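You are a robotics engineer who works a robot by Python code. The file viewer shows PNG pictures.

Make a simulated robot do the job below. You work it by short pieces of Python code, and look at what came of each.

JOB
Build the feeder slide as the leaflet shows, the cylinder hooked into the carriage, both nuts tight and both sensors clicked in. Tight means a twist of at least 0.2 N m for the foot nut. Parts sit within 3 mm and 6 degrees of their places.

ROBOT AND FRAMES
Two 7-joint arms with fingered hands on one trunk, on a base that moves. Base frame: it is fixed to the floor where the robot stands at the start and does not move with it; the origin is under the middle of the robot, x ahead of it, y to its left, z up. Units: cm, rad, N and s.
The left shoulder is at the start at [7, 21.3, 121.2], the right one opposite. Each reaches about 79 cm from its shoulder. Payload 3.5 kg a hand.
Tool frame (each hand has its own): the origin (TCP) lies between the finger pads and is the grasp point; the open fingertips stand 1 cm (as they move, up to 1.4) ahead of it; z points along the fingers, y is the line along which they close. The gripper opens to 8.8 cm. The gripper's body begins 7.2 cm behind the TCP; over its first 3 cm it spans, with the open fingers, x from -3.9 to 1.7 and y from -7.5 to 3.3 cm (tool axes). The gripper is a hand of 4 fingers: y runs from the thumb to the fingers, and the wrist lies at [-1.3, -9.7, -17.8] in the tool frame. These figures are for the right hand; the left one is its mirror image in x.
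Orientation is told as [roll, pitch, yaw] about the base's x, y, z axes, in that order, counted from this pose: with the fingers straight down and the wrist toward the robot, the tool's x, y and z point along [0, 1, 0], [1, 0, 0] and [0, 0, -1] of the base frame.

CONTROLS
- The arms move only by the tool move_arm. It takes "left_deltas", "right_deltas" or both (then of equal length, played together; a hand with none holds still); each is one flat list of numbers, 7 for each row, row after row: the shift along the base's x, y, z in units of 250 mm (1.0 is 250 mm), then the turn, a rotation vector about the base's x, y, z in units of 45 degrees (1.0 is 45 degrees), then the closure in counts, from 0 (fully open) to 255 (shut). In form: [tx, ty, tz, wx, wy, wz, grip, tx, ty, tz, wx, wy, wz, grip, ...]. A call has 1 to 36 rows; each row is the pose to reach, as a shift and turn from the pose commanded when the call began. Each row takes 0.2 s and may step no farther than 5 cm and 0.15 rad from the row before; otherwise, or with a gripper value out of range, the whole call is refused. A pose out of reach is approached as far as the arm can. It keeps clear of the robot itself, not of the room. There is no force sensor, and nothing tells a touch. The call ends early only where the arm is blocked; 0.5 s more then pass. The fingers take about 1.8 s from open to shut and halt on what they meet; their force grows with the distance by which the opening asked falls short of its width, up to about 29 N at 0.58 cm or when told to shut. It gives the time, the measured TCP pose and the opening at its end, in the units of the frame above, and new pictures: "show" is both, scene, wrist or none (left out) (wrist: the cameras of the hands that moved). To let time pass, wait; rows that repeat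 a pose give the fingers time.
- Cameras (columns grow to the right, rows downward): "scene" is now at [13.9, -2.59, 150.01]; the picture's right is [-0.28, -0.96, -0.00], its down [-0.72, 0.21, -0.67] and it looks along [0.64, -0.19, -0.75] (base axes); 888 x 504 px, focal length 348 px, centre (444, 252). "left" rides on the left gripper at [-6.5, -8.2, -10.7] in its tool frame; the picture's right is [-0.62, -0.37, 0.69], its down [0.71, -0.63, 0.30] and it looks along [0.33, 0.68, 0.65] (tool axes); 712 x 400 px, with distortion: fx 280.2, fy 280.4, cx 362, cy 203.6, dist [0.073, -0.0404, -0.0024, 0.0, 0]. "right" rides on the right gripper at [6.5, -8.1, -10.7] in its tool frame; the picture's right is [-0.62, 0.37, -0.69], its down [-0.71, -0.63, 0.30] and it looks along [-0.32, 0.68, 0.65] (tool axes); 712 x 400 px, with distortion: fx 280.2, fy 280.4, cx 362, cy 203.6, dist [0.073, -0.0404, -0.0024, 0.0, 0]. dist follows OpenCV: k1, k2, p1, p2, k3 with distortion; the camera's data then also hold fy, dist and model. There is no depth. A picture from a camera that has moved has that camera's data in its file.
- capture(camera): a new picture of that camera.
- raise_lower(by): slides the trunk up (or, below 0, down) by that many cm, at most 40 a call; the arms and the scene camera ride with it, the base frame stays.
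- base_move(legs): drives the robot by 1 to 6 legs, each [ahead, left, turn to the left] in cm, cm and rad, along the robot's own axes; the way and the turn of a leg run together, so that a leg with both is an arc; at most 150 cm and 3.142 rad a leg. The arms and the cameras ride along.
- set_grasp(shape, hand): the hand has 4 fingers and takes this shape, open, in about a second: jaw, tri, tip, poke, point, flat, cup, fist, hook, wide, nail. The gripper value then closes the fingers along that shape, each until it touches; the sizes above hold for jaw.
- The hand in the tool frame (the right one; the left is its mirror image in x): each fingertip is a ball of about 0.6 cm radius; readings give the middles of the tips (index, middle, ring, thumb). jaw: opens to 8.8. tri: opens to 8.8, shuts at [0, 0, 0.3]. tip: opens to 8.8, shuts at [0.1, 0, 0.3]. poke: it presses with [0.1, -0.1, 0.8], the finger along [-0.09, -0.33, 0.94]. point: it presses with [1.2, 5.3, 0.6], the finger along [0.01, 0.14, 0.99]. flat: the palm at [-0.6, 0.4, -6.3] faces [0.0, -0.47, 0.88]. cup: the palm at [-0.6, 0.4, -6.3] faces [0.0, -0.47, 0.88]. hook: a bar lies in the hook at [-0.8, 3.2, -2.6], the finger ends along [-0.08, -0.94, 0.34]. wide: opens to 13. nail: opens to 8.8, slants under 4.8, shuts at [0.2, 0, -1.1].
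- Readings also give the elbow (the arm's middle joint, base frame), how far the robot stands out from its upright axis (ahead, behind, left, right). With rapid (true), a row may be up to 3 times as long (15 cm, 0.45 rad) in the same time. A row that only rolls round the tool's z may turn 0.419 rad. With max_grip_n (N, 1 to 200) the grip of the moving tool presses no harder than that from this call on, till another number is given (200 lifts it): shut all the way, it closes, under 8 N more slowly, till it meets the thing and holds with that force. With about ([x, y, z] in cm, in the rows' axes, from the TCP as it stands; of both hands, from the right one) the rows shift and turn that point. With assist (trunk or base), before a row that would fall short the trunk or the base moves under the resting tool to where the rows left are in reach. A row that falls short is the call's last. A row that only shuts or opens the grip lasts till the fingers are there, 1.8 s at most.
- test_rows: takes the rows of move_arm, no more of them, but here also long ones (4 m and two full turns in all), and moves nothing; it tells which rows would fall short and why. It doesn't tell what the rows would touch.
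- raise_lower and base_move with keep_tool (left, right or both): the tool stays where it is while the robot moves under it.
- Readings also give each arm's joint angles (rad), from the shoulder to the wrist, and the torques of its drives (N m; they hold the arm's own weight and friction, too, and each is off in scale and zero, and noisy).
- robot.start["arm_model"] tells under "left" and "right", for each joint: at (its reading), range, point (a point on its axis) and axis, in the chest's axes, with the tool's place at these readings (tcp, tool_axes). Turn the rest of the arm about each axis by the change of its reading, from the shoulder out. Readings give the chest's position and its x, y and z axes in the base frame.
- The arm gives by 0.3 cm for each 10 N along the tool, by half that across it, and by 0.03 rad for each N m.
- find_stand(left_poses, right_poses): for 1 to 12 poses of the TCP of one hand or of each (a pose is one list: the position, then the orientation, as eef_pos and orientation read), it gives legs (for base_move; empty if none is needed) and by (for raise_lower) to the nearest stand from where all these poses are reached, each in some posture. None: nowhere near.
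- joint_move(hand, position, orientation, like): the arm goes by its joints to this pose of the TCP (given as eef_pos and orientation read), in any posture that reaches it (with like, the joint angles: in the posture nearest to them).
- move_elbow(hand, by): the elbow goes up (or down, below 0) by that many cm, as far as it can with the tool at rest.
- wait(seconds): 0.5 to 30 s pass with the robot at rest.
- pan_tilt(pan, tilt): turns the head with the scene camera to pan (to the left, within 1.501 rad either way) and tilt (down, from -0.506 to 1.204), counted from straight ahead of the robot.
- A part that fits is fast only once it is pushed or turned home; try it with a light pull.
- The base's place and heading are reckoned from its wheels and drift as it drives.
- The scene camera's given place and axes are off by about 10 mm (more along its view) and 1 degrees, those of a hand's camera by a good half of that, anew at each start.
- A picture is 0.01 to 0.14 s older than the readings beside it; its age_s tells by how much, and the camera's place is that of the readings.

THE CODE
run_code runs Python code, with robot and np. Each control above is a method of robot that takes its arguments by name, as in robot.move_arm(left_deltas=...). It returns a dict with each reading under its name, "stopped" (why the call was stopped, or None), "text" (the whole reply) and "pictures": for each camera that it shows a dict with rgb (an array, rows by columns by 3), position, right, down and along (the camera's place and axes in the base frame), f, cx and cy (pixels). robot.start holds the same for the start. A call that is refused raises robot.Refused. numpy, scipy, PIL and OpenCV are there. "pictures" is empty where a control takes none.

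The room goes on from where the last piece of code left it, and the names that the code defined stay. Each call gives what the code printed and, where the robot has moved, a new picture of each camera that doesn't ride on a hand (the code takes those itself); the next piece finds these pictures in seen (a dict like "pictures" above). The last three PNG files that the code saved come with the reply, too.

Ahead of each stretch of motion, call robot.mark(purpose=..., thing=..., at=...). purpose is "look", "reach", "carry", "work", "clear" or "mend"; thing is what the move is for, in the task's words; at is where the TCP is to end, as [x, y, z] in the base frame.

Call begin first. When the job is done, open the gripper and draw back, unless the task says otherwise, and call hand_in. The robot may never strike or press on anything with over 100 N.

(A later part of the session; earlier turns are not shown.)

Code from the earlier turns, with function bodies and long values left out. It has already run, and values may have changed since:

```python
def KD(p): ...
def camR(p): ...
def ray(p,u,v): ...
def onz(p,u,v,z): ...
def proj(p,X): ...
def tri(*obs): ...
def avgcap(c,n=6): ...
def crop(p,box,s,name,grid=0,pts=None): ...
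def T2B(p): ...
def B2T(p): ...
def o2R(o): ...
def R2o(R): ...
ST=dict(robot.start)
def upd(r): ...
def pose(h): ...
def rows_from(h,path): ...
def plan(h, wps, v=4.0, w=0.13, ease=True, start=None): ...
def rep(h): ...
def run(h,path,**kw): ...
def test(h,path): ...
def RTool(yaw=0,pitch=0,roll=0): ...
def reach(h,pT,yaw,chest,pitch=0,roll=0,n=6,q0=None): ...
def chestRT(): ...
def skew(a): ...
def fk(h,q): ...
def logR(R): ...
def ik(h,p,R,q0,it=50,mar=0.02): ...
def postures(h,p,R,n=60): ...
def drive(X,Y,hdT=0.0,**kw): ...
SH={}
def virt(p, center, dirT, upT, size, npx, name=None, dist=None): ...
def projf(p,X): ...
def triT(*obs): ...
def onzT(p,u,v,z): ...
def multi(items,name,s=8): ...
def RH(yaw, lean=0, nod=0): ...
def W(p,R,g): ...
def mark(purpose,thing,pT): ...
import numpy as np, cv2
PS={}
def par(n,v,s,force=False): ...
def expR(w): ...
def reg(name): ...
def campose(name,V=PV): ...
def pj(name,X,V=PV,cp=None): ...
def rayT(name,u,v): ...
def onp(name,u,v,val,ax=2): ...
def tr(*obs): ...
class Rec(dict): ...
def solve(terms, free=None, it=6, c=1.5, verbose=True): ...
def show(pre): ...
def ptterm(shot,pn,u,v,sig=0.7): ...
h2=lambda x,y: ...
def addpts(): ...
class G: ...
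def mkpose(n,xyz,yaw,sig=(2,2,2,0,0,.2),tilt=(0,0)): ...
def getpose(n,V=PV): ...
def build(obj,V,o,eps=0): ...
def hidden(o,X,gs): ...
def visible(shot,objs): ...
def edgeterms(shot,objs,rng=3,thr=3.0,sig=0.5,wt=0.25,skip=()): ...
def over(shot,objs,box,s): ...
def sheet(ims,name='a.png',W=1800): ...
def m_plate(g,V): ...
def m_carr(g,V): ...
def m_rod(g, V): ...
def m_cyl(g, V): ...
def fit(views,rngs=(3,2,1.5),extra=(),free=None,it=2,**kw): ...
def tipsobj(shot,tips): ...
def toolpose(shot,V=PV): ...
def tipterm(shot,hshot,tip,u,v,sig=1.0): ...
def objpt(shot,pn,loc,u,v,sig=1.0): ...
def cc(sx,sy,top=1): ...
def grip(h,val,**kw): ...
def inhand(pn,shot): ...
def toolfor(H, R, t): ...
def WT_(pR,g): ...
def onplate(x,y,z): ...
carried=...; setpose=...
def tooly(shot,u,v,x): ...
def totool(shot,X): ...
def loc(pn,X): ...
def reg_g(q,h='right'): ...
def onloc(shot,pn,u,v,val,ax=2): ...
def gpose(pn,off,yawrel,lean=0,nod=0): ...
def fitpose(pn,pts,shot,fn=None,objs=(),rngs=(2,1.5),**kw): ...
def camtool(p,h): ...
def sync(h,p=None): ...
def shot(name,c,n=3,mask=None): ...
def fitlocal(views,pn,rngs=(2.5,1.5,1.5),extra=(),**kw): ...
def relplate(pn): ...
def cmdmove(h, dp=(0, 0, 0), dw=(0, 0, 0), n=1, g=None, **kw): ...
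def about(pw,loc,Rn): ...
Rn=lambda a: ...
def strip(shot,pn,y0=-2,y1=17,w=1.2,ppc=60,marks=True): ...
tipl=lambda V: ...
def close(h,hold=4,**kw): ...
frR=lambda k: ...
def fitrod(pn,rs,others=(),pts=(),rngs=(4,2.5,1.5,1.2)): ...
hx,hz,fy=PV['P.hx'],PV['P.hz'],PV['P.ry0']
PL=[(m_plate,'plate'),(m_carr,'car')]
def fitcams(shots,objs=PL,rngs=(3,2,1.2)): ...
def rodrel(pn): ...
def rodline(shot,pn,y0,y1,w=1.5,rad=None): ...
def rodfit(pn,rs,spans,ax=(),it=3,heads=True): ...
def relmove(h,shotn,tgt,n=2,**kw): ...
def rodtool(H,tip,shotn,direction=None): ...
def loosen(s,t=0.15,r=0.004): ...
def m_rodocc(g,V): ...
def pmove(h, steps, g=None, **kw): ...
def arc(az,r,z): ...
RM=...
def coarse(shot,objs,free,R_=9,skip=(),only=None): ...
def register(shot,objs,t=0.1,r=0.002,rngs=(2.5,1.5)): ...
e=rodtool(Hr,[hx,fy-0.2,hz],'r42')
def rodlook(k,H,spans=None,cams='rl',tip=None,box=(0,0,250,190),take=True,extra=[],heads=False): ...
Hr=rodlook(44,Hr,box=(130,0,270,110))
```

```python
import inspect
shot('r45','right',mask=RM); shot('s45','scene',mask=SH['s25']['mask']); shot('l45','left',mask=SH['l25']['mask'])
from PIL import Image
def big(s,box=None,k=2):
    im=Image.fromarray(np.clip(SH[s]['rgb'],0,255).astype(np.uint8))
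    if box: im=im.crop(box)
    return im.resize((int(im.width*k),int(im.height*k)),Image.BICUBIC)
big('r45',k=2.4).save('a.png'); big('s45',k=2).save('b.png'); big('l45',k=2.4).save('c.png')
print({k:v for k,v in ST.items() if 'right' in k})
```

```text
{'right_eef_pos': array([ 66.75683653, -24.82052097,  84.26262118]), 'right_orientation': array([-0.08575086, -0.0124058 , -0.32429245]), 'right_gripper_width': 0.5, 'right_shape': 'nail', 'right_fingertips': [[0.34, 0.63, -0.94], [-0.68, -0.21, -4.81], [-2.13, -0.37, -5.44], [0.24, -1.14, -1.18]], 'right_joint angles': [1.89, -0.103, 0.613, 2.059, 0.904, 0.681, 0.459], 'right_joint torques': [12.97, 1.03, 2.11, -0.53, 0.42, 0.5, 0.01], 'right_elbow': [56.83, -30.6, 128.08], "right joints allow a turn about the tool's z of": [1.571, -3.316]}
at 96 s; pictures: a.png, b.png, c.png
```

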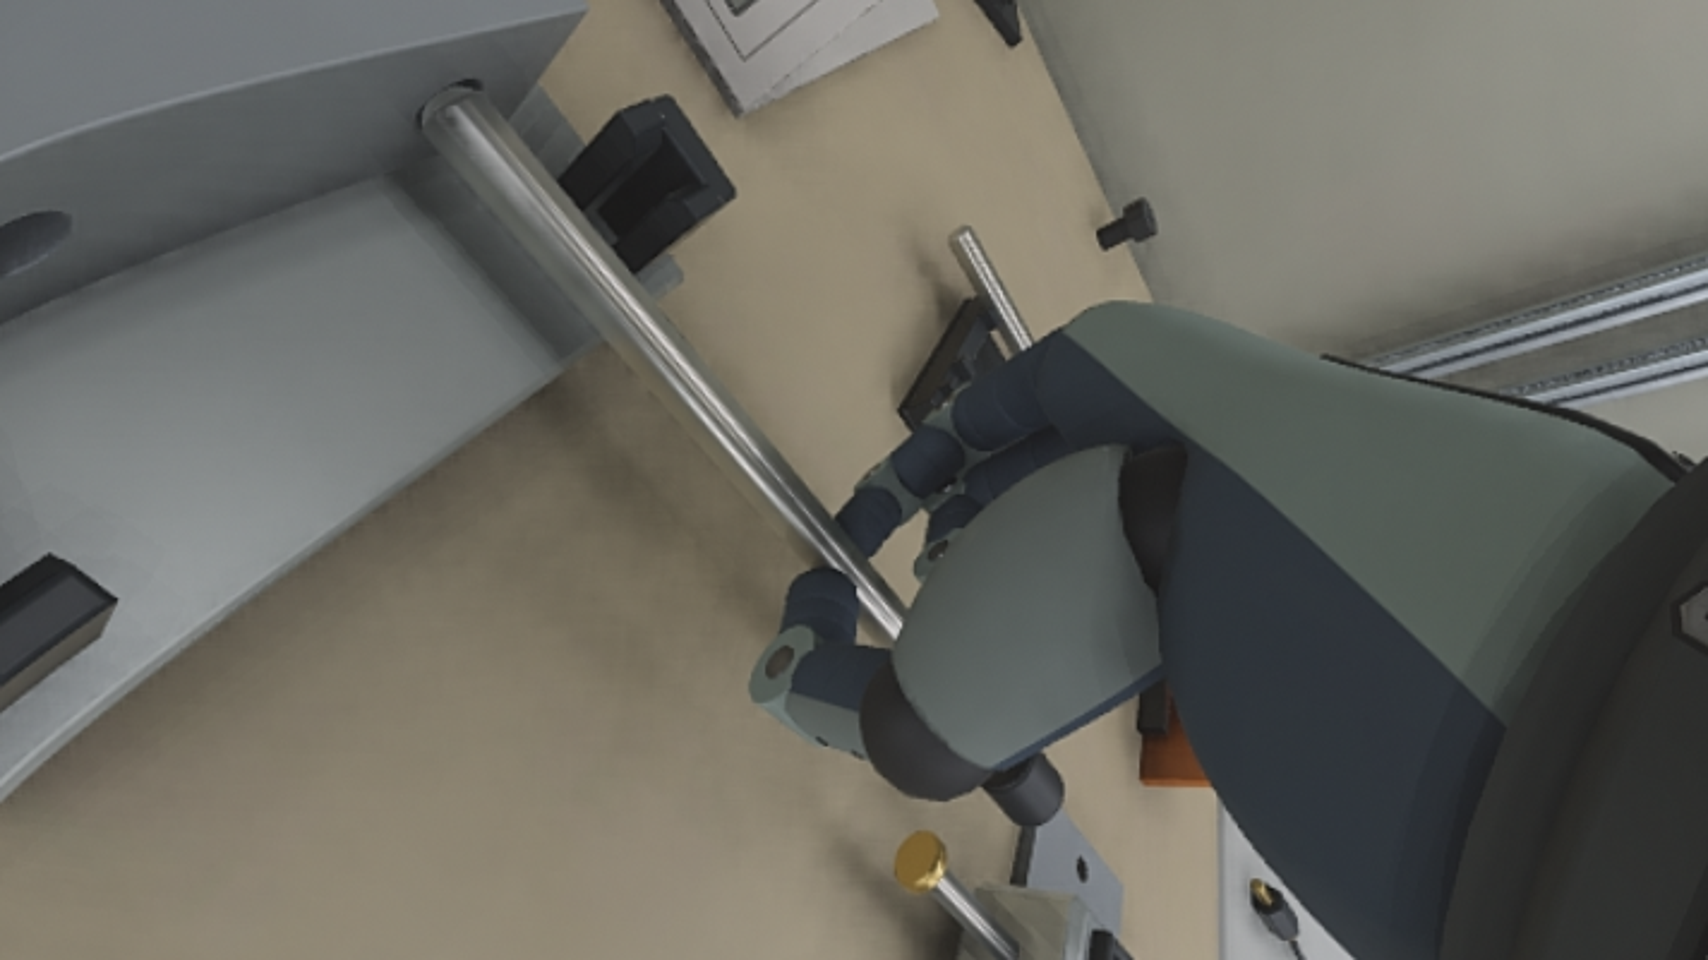

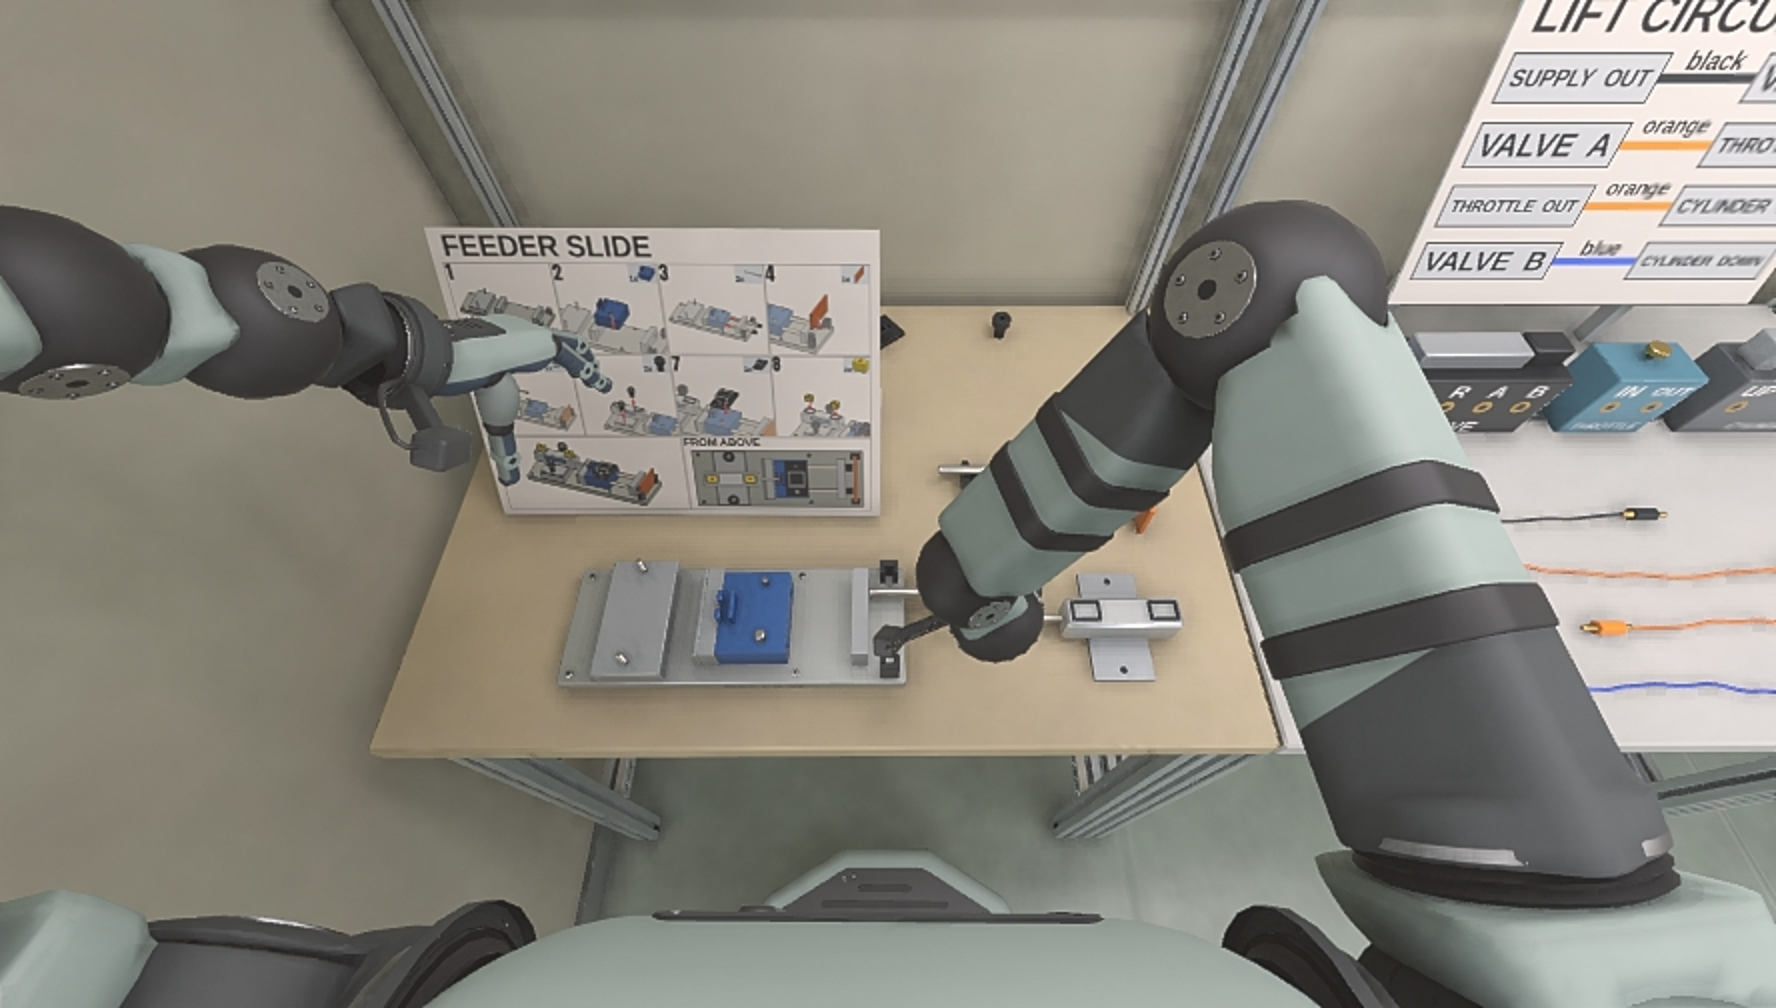

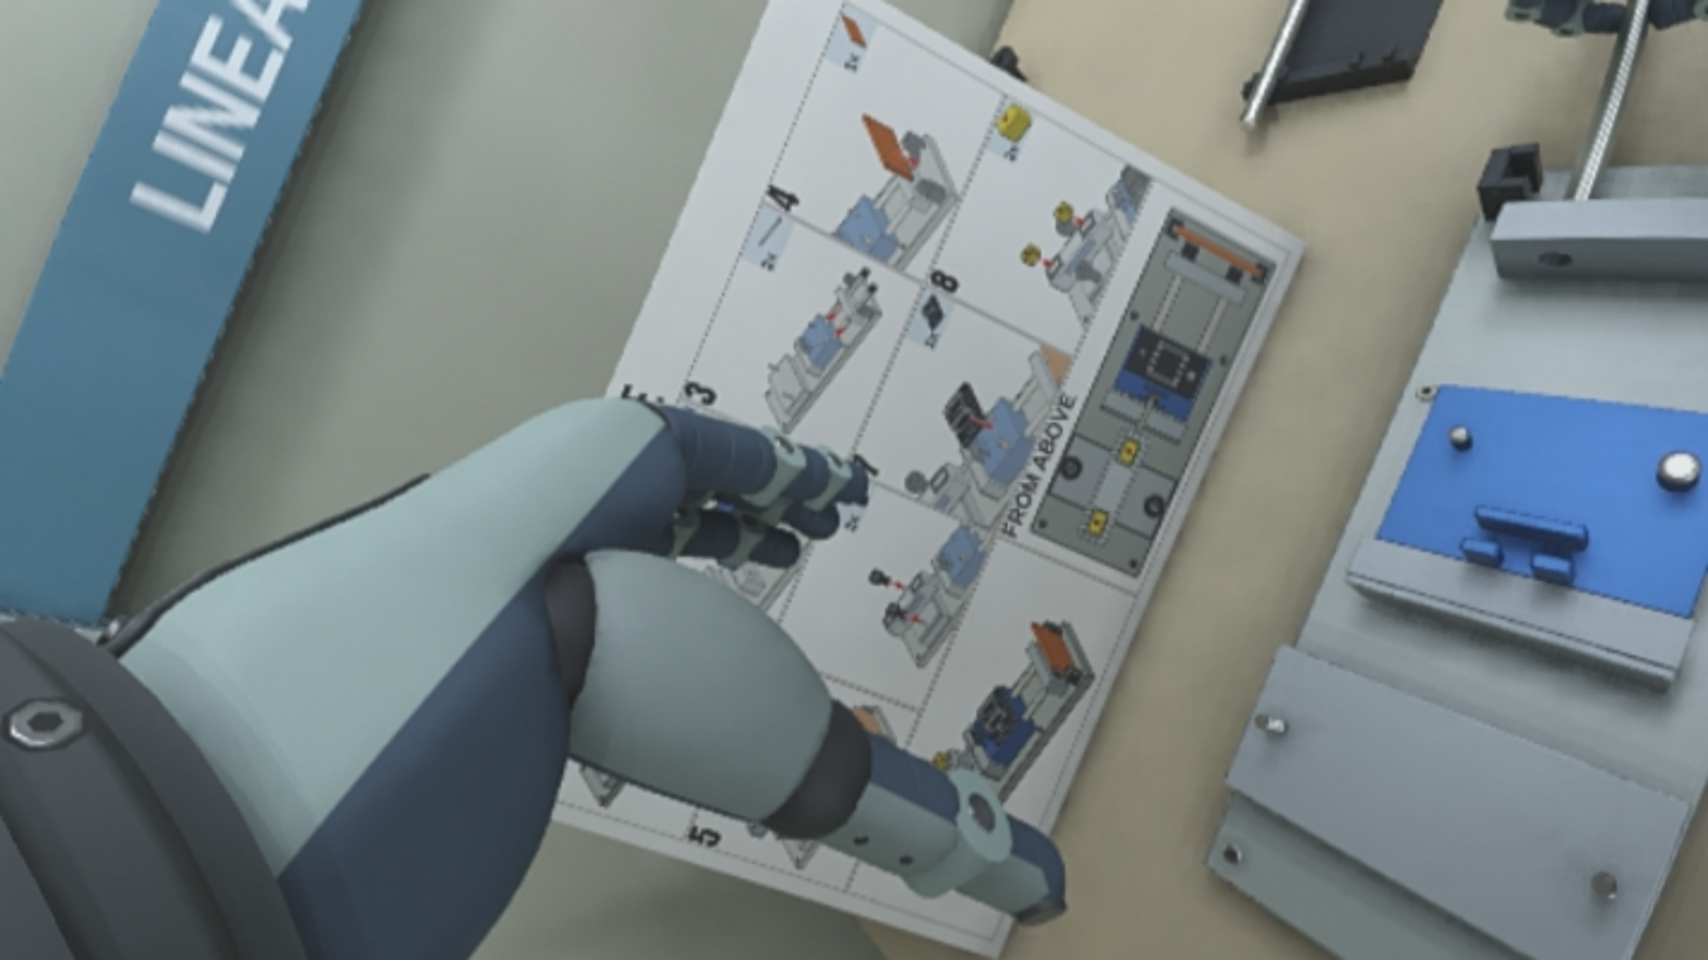

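```python
i0=big('r45',(150,10,240,90),9)
p=B2T(pose('right')[0]); mark('work','first rod into the far bore',p+[0,5.5,0])
pmove('right',[[0.02,0.1,-0.05],[0.02,0.35,-0.05],[0.02,0.7,-0.05],[0.02,1.0,-0.05]])
Hr=rodlook(46,Hr,spans=dict(r=(7.5,14.2),l=(8,13.)))
sheet([i0,big('r46',(150,10,240,90),9)],'b.png')
```

```text
right T [71.09  0.03 84.26] rpy(deg) [-4.9 -0.7  1.1] w 0.5 q [1.883, -0.131, 0.63, 2.04, 0.925, 0.66, 0.482] elbowT [ 64.  -9. 128.] tau [11.78, 0.69, 2.16, -0.59, 0.59, 0.47, 0.09] t 96.8
r46 shift [-1. -3.] [-0.01 -0.07  0.01] [-0.001   0.0001  0.001 ]
l46 shift [1. 1.] [ 0.03 -0.03  0.  ] [ 0.0006 -0.0023  0.0007]
{'r46': [-0.12, 0.2, 0.01, 0.0, 0.61], 'l46': [-0.08, -0.08, -0.0, -0.0, 0.61]} [array([ 0., -0.]), array([-0.,  0.])]
ra46.x=71.08(0.10) ra46.y=-6.16(0.05) ra46.z=85.20(0.12) ra46.rx=0.0091(0.0107) ra46.ry=-0.0086(0.0000) ra46.a=0.0242(0.0085)
axis in tool [ 0.9954 -0.0039 -0.0962] shoulder [-6.17 -0.12 -0.41] tip [ 9.45 -0.18 -1.92]
shoulder [  2.74 -27.67   1.67] tip [  2.53 -11.97   1.81]
at 97 s; pictures: scene, a.png, b.png
```

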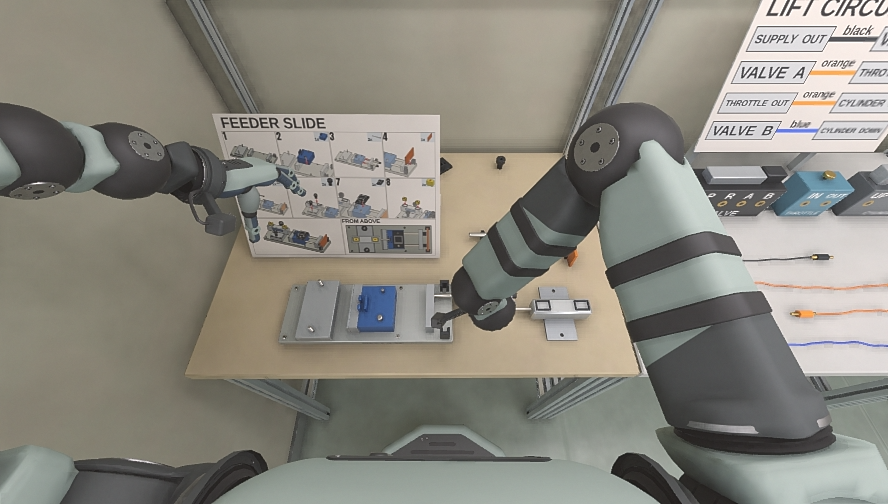

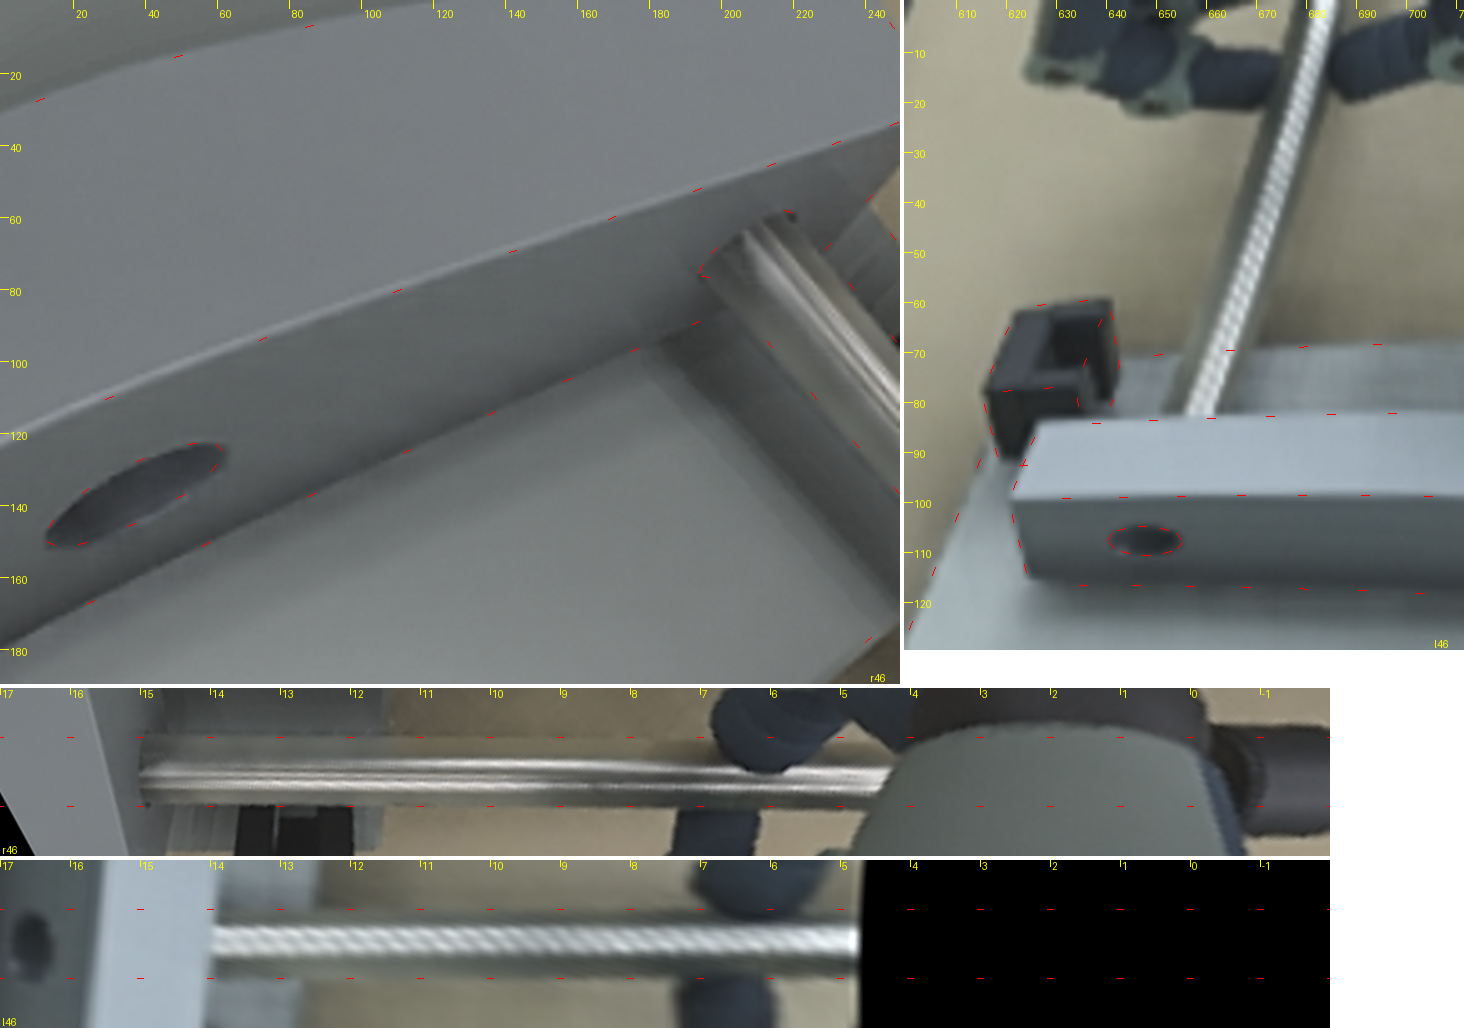

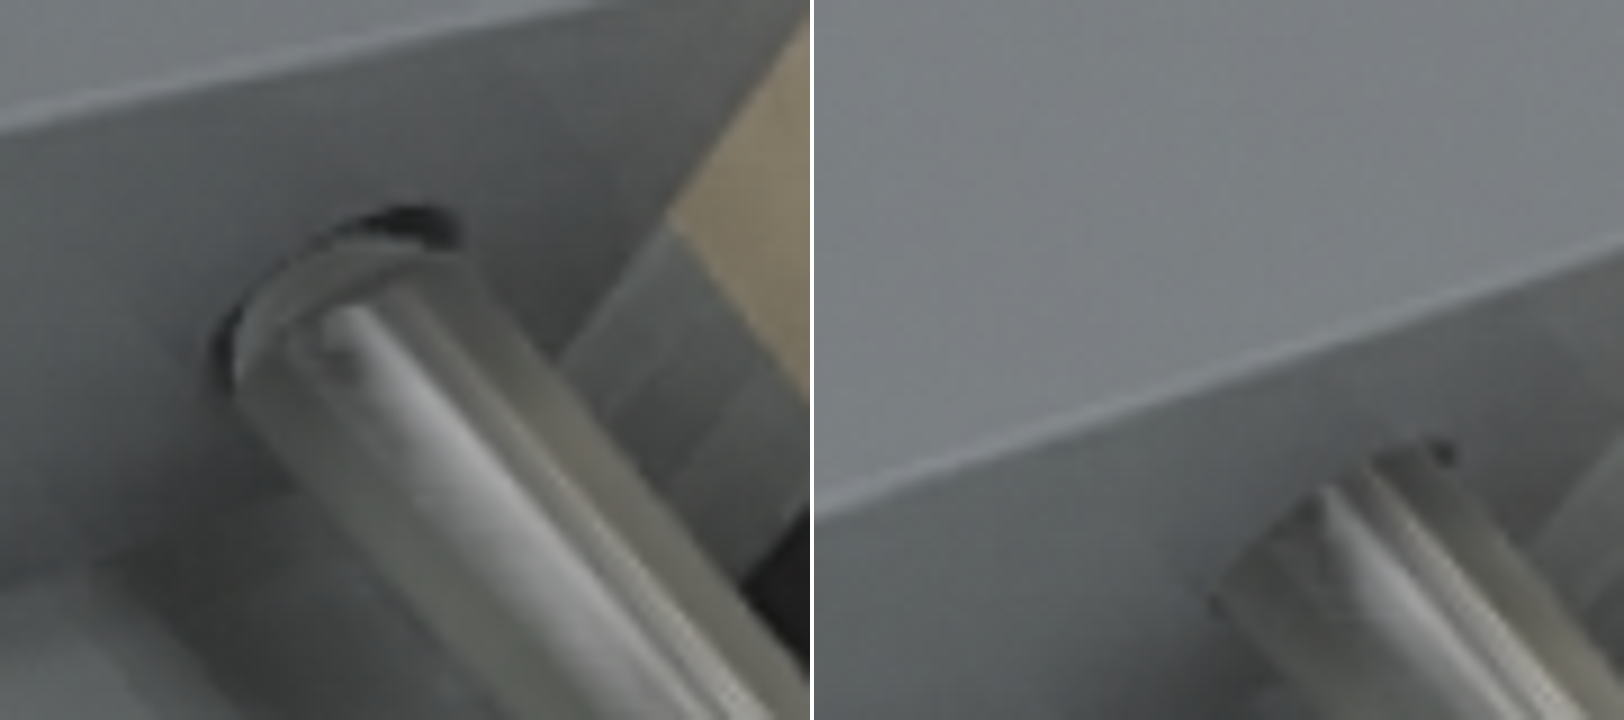

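```python
d=np.array([-0.008,1,0.0])
pmove('right',[list(d*s) for s in (0.4,1.1,1.9,2.7,3.4,3.9,4.1)])
Hr=rodlook(47,Hr,spans=dict(r=(7.2,10.2),l=(7.5,9.6)),box=(60,40,400,290))
big('l47',(560,0,712,200),5).save('b.png')
```

```text
right T [71.04  4.23 84.21] rpy(deg) [-4.8 -0.7  1.1] w 0.5 q [1.855, -0.225, 0.703, 1.944, 0.998, 0.583, 0.524] elbowT [ 63.  -6. 127.] tau [11.76, 0.81, 2.63, -0.89, 0.63, 0.54, 0.06] t 98.6
r47 shift [-3. -3.] [-0.   -0.12 -0.02] [-0.0007 -0.      0.0006]
l47 shift [1. 1.] [ 0.04 -0.03  0.  ] [ 0.0007 -0.0023  0.0005]
{'r47': [-0.16, 0.02, -0.01, 0.01, 0.72], 'l47': [-0.08, -0.08, -0.0, 0.01, 0.59]} [array([-0.,  0.]), array([-0.,  0.])]
ra47.x=71.09(0.15) ra47.y=-2.01(0.05) ra47.z=85.14(0.19) ra47.rx=0.0074(0.0220) ra47.ry=-0.0081(0.0000) ra47.a=0.0285(0.0174)
axis in tool [ 0.9958 -0.0081 -0.0916] shoulder [-6.18 -0.07 -0.43] tip [ 9.46 -0.19 -1.87]
shoulder [  2.8  -23.52   1.61] tip [ 2.52 -7.82  1.72]
at 99 s; pictures: scene, a.png, b.png
```

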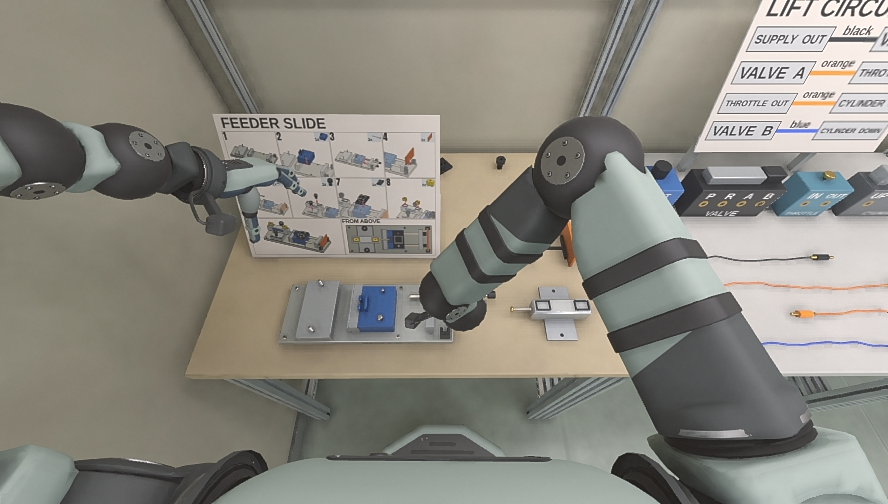

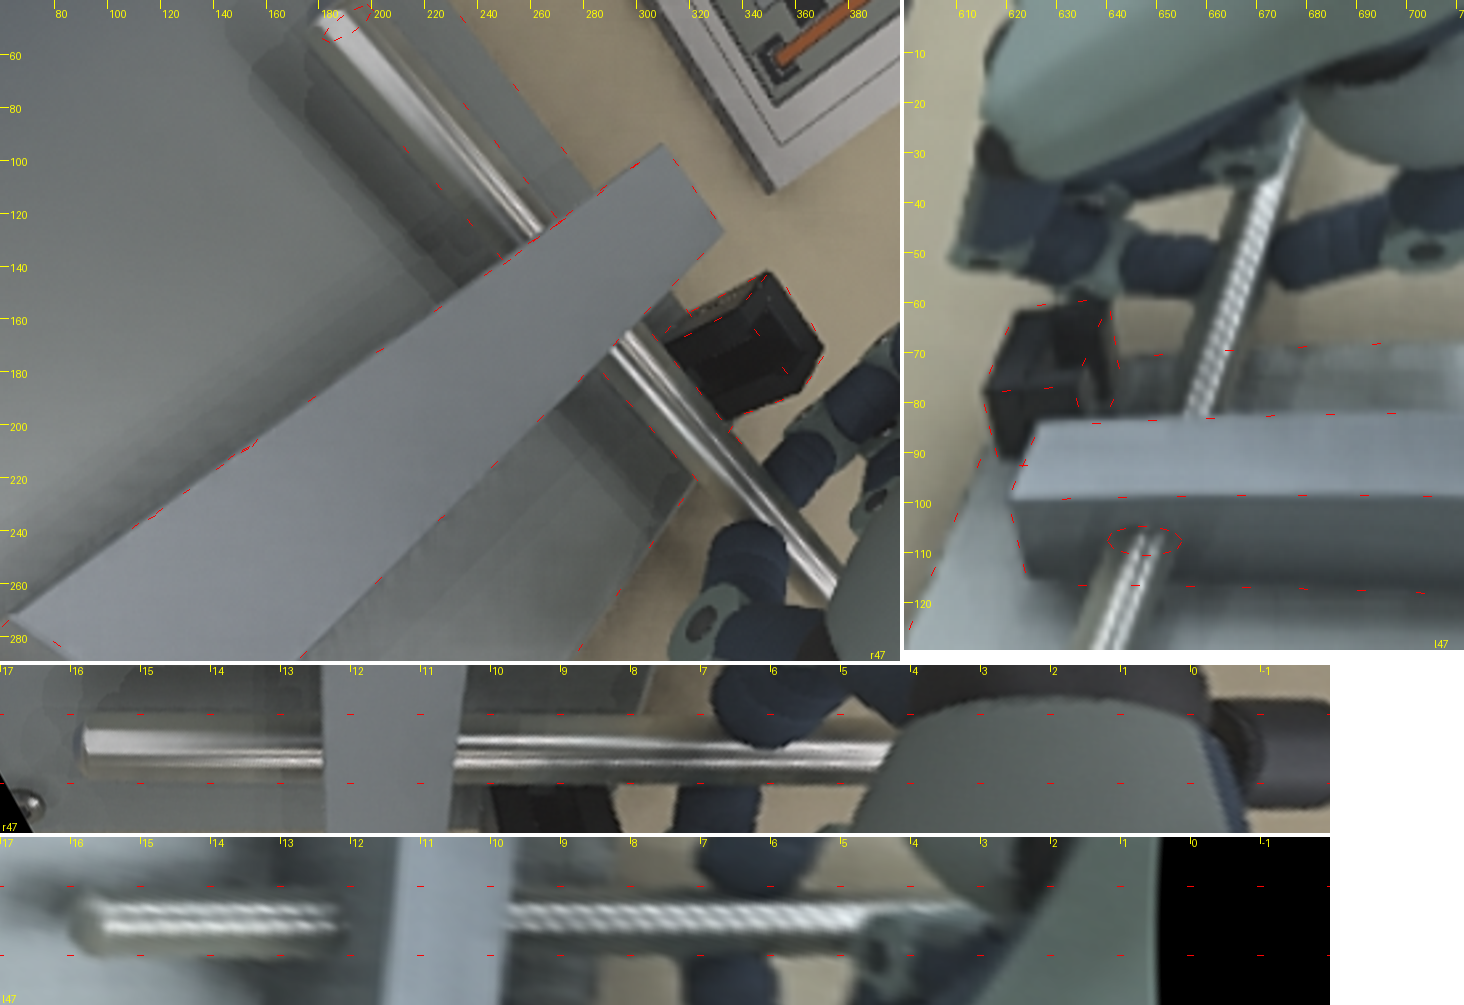

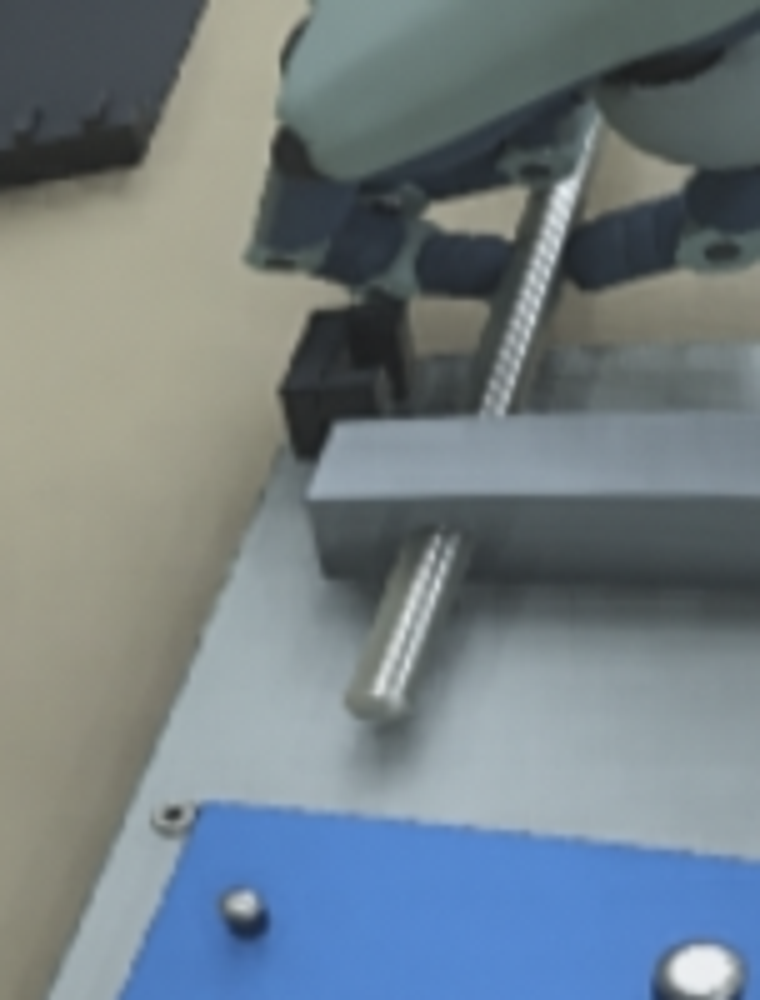

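```python
p=B2T(pose('right')[0]); mark('reach','first rod near its head',p+[0.1,-5.1,-0.25])
pmove('right',[[0,0,0,200],[0.02,-0.8,-0.05,200],[0.05,-2.5,-0.12,200],[0.08,-4.3,-0.2,200],[0.09,-5.1,-0.25,200]])
print(ST['right_fingertips'])
shot('r48','right',mask=RM); shot('l48','left',mask=SH['l25']['mask']); shot('s48','scene',mask=SH['s25']['mask'])
R,t=getpose('ra47'); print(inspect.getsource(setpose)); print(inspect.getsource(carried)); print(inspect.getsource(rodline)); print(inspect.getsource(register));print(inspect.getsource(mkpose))
big('r48',k=2.4).save('a.png'); big('l48',(560,0,712,200),5).save('b.png')
```

```text
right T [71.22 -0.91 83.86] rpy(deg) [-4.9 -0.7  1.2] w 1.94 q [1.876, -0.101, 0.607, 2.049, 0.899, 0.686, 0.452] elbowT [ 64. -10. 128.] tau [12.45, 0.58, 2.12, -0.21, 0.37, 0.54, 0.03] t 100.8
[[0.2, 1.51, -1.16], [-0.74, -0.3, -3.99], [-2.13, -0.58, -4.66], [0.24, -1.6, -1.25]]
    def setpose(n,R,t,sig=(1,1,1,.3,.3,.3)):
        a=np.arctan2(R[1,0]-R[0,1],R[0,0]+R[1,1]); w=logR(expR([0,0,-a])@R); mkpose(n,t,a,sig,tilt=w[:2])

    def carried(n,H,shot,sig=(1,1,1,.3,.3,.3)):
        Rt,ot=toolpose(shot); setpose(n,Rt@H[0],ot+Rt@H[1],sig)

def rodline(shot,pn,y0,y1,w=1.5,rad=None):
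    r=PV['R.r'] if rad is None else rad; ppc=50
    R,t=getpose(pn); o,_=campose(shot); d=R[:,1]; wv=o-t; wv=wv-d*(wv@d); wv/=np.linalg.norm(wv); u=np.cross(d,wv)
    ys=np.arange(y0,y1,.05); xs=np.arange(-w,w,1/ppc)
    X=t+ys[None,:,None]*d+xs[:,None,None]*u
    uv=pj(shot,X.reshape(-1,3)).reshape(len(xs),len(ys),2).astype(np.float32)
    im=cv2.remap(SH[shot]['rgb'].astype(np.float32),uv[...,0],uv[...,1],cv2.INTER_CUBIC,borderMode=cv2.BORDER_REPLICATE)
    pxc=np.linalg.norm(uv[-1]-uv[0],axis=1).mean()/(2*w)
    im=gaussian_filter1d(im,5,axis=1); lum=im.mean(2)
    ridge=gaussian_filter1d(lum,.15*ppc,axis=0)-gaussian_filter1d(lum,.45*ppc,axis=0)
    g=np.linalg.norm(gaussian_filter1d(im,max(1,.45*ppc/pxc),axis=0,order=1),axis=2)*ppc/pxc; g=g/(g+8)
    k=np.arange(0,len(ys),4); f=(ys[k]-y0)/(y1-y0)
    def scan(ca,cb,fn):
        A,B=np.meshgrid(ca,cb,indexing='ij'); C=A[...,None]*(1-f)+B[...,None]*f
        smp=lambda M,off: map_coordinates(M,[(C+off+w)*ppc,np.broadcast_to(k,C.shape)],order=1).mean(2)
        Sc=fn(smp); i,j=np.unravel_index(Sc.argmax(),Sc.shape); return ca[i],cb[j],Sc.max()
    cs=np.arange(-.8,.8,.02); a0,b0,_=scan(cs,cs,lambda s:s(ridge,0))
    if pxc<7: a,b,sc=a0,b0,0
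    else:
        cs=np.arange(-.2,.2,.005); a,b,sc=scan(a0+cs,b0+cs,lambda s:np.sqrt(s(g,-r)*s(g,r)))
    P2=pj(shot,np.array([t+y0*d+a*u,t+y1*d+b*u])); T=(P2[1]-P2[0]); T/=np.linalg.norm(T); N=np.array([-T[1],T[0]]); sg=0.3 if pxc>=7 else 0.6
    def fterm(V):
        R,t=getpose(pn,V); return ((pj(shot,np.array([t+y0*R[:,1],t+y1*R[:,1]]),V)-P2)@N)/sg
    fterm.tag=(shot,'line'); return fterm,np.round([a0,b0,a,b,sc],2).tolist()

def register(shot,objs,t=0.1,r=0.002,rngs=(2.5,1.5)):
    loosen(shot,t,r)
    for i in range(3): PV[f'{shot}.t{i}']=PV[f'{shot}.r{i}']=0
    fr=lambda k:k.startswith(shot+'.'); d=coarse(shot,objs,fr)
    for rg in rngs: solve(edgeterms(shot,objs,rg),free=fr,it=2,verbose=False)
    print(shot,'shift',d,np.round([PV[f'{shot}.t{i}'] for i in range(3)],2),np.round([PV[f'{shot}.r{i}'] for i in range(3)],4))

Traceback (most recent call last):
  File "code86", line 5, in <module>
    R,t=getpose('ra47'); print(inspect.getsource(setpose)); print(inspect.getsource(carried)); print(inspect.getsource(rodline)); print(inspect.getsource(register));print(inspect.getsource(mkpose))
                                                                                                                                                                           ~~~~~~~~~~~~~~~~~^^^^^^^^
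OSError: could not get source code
at 101 s; pictures: scene
```

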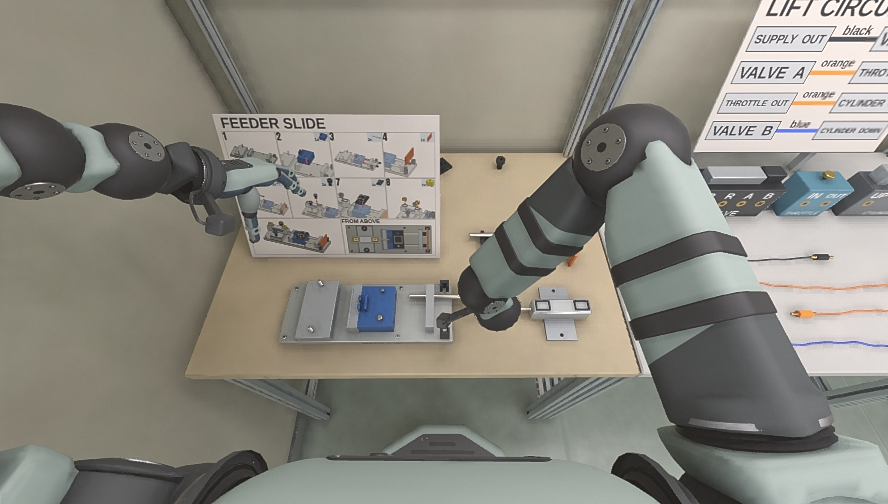

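```python
R,t=getpose('ra47'); setpose('ra48',R,t,(.5,.3,.5,.1,0,.1))
for s in ('r48','l48'): register(s,PL+[(m_rodocc,'ra48')],t=.1 if s[0]=='r' else .05)
H48=rodfit('ra48','r48',{'r48':(2.2,10.2),'l48':(2.5,9.6)},heads=True)
sheet([over('r48',PL+[(m_rod,'ra48')],(140,0,460,330),3),over('l48',PL+[(m_rod,'ra48')],(580,0,712,200),5),strip('r48','ra48',ppc=70),strip('l48','ra48',ppc=70)])
```

```text
r48 shift [-0.5  1. ] [-0.03 -0.01  0.07] [-0.0003 -0.0004  0.0002]
l48 shift [0.5 1. ] [ 0.03 -0.04  0.01] [ 0.0002 -0.0022  0.0005]
{'r48': [-0.08, 0.2, -0.01, 0.0, 0.63], 'l48': [-0.1, -0.04, 0.01, 0.01, 0.57]} [array([ 0.1, -0. ]), array([-0.2,  0.1])]
ra48.x=71.05(0.05) ra48.y=-2.02(0.30) ra48.z=84.46(0.07) ra48.rx=0.0752(0.0092) ra48.ry=-0.0081(0.0000) ra48.a=0.0315(0.0072)
axis in tool [ 0.987  -0.0104 -0.1604] shoulder [-1.15 -0.15 -0.43] tip [14.35 -0.31 -2.95]
shoulder [  2.76 -23.53   0.93] tip [ 2.44 -7.88  2.11]
at 101 s; pictures: a.png
```

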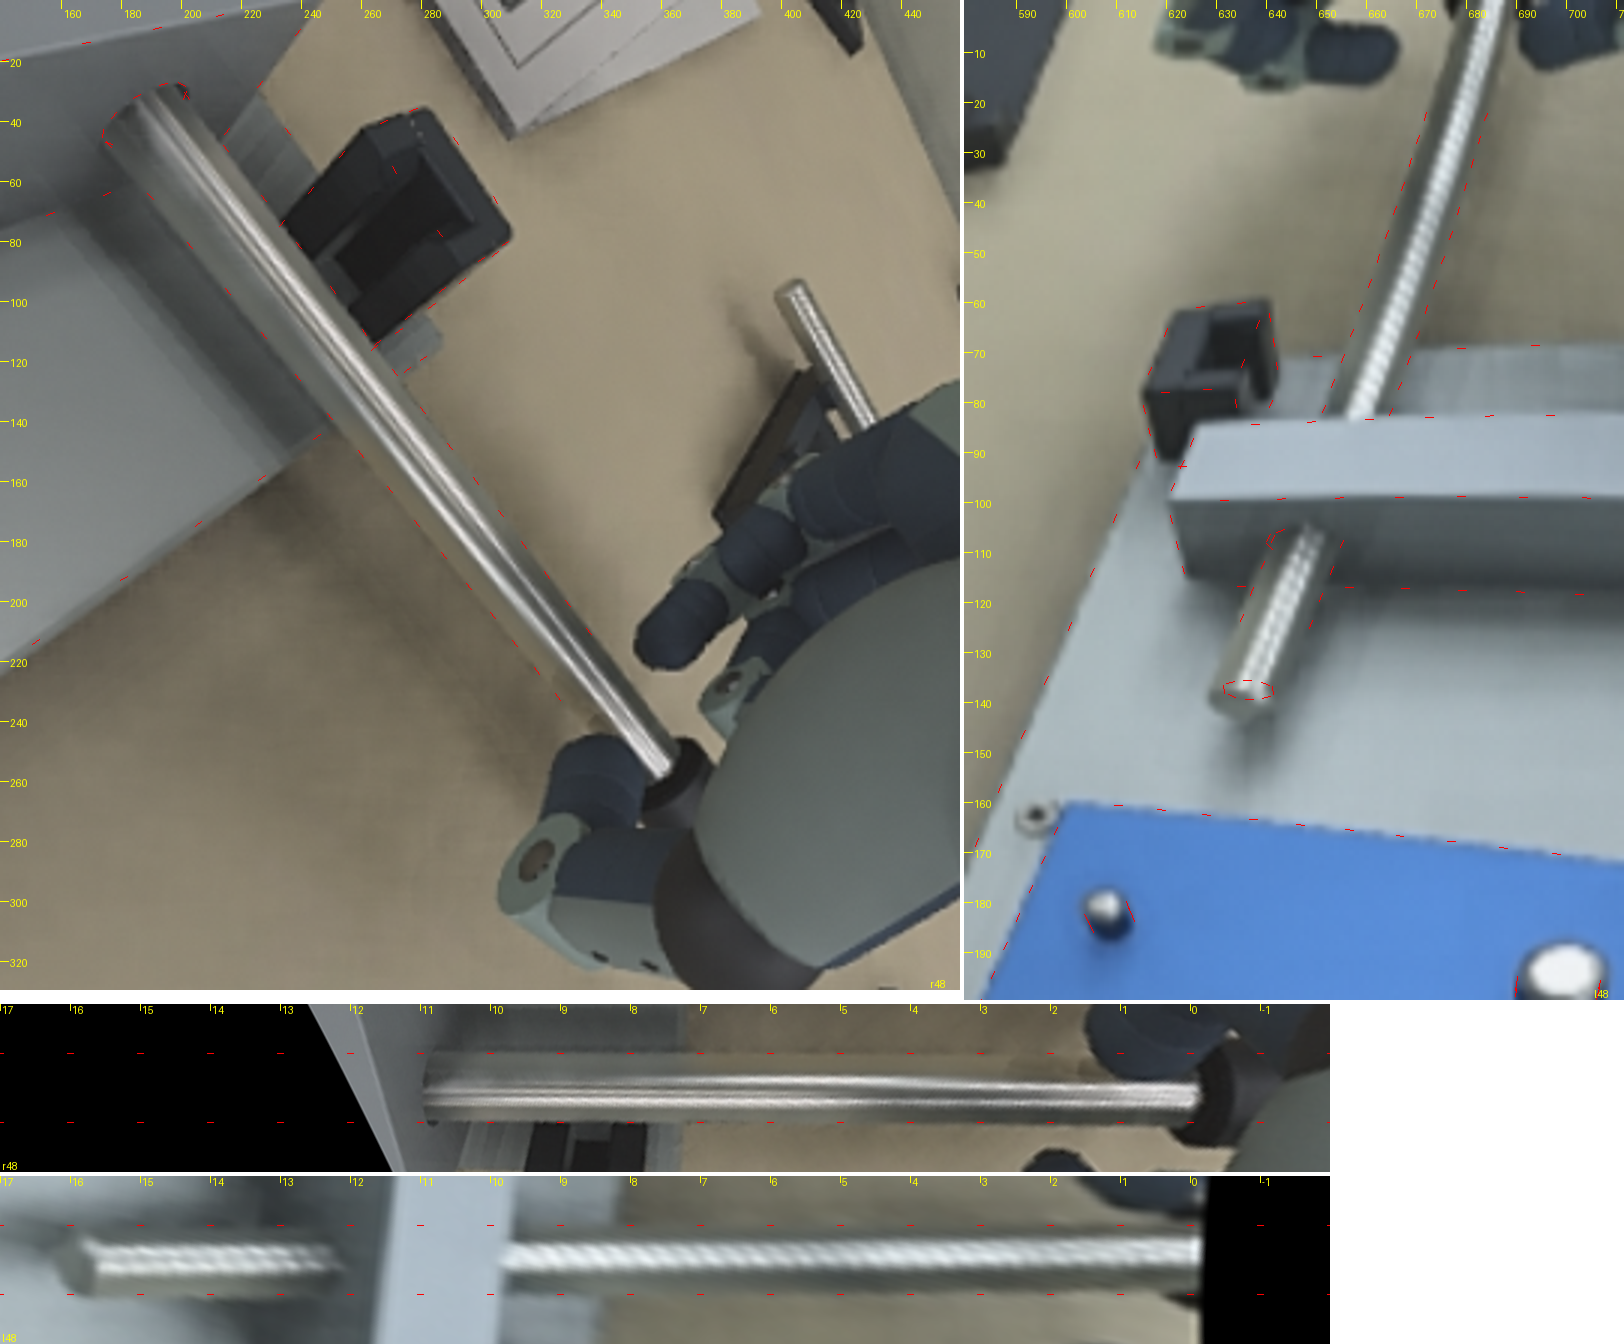

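```python
pmove('right',[[-0.08,0,-0.38,200],[-0.08,0,-0.38,255],[-0.08,0,-0.38,255],[-0.08,0,-0.38,255]],max_grip_n=5)
print(ST['right_fingertips'])
p=B2T(pose('right')[0]); mark('work','first rod into the carriage',p+[0,5.1,0.7])
pmove('right',[[0,0.1,0.3],[-0.01,0.5,0.6],[-0.02,1.2,0.68],[-0.03,1.9,0.68],[-0.03,2.2,0.68]])
print(ST['right_fingertips'])
Hr=(expR([0,-0.07,0])@H48[0],np.array([-1.15,-0.12,-0.88])); print(Hr[0][:,1])
Hr=rodlook(49,Hr,spans=dict(r=(2.2,8.0),l=(2.5,7.4)),box=(60,0,420,300))
```

```text
right T [71.12 -0.98 83.59] rpy(deg) [-4.9 -0.6  1.1] w 0.45 q [1.868, -0.105, 0.602, 2.044, 0.897, 0.693, 0.452] elbowT [ 64. -10. 127.] tau [12.36, 0.5, 2.18, -0.1, 0.37, 0.44, 0.03] t 102.7
[[0.32, 0.71, -1.02], [-0.69, -0.29, -4.72], [-2.13, -0.5, -5.19], [0.18, -1.03, -1.28]]
right T [71.12  1.31 84.16] rpy(deg) [-4.8 -0.6  1.1] w 0.44 q [1.876, -0.161, 0.654, 2.016, 0.949, 0.635, 0.501] elbowT [ 64.  -8. 128.] tau [12.38, 0.69, 2.1, -0.46, 0.56, 0.49, 0.12] t 104.0
[[0.32, 0.71, -1.02], [-0.76, -0.16, -4.77], [-2.04, -0.42, -5.39], [0.18, -1.03, -1.28]]
[ 0.9958021  -0.01040758 -0.09093879]
r49 shift [-0.5 -2.5] [-0.05 -0.06  0.04] [ 0.0003 -0.0008  0.0003]
l49 shift [1. 1.] [ 0.04 -0.02  0.  ] [ 0.0005 -0.0023  0.0007]
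{'r49': [-0.16, 0.2, 0.01, 0.0, 0.67], 'l49': [-0.1, -0.06, -0.0, -0.01, 0.57]} [array([ 0., -0.]), array([-0.,  0.])]
ra49.x=70.96(0.05) ra49.y=0.18(0.05) ra49.z=85.17(0.07) ra49.rx=0.0128(0.0116) ra49.ry=-0.0073(0.0000) ra49.a=0.0307(0.0089)
axis in tool [ 0.9952 -0.0112 -0.097 ] shoulder [-1.15 -0.13 -0.88] tip [14.48 -0.3  -2.4 ]
shoulder [  2.69 -21.33   1.64] tip [ 2.38 -5.63  1.84]
at 104 s; pictures: scene, a.png
```

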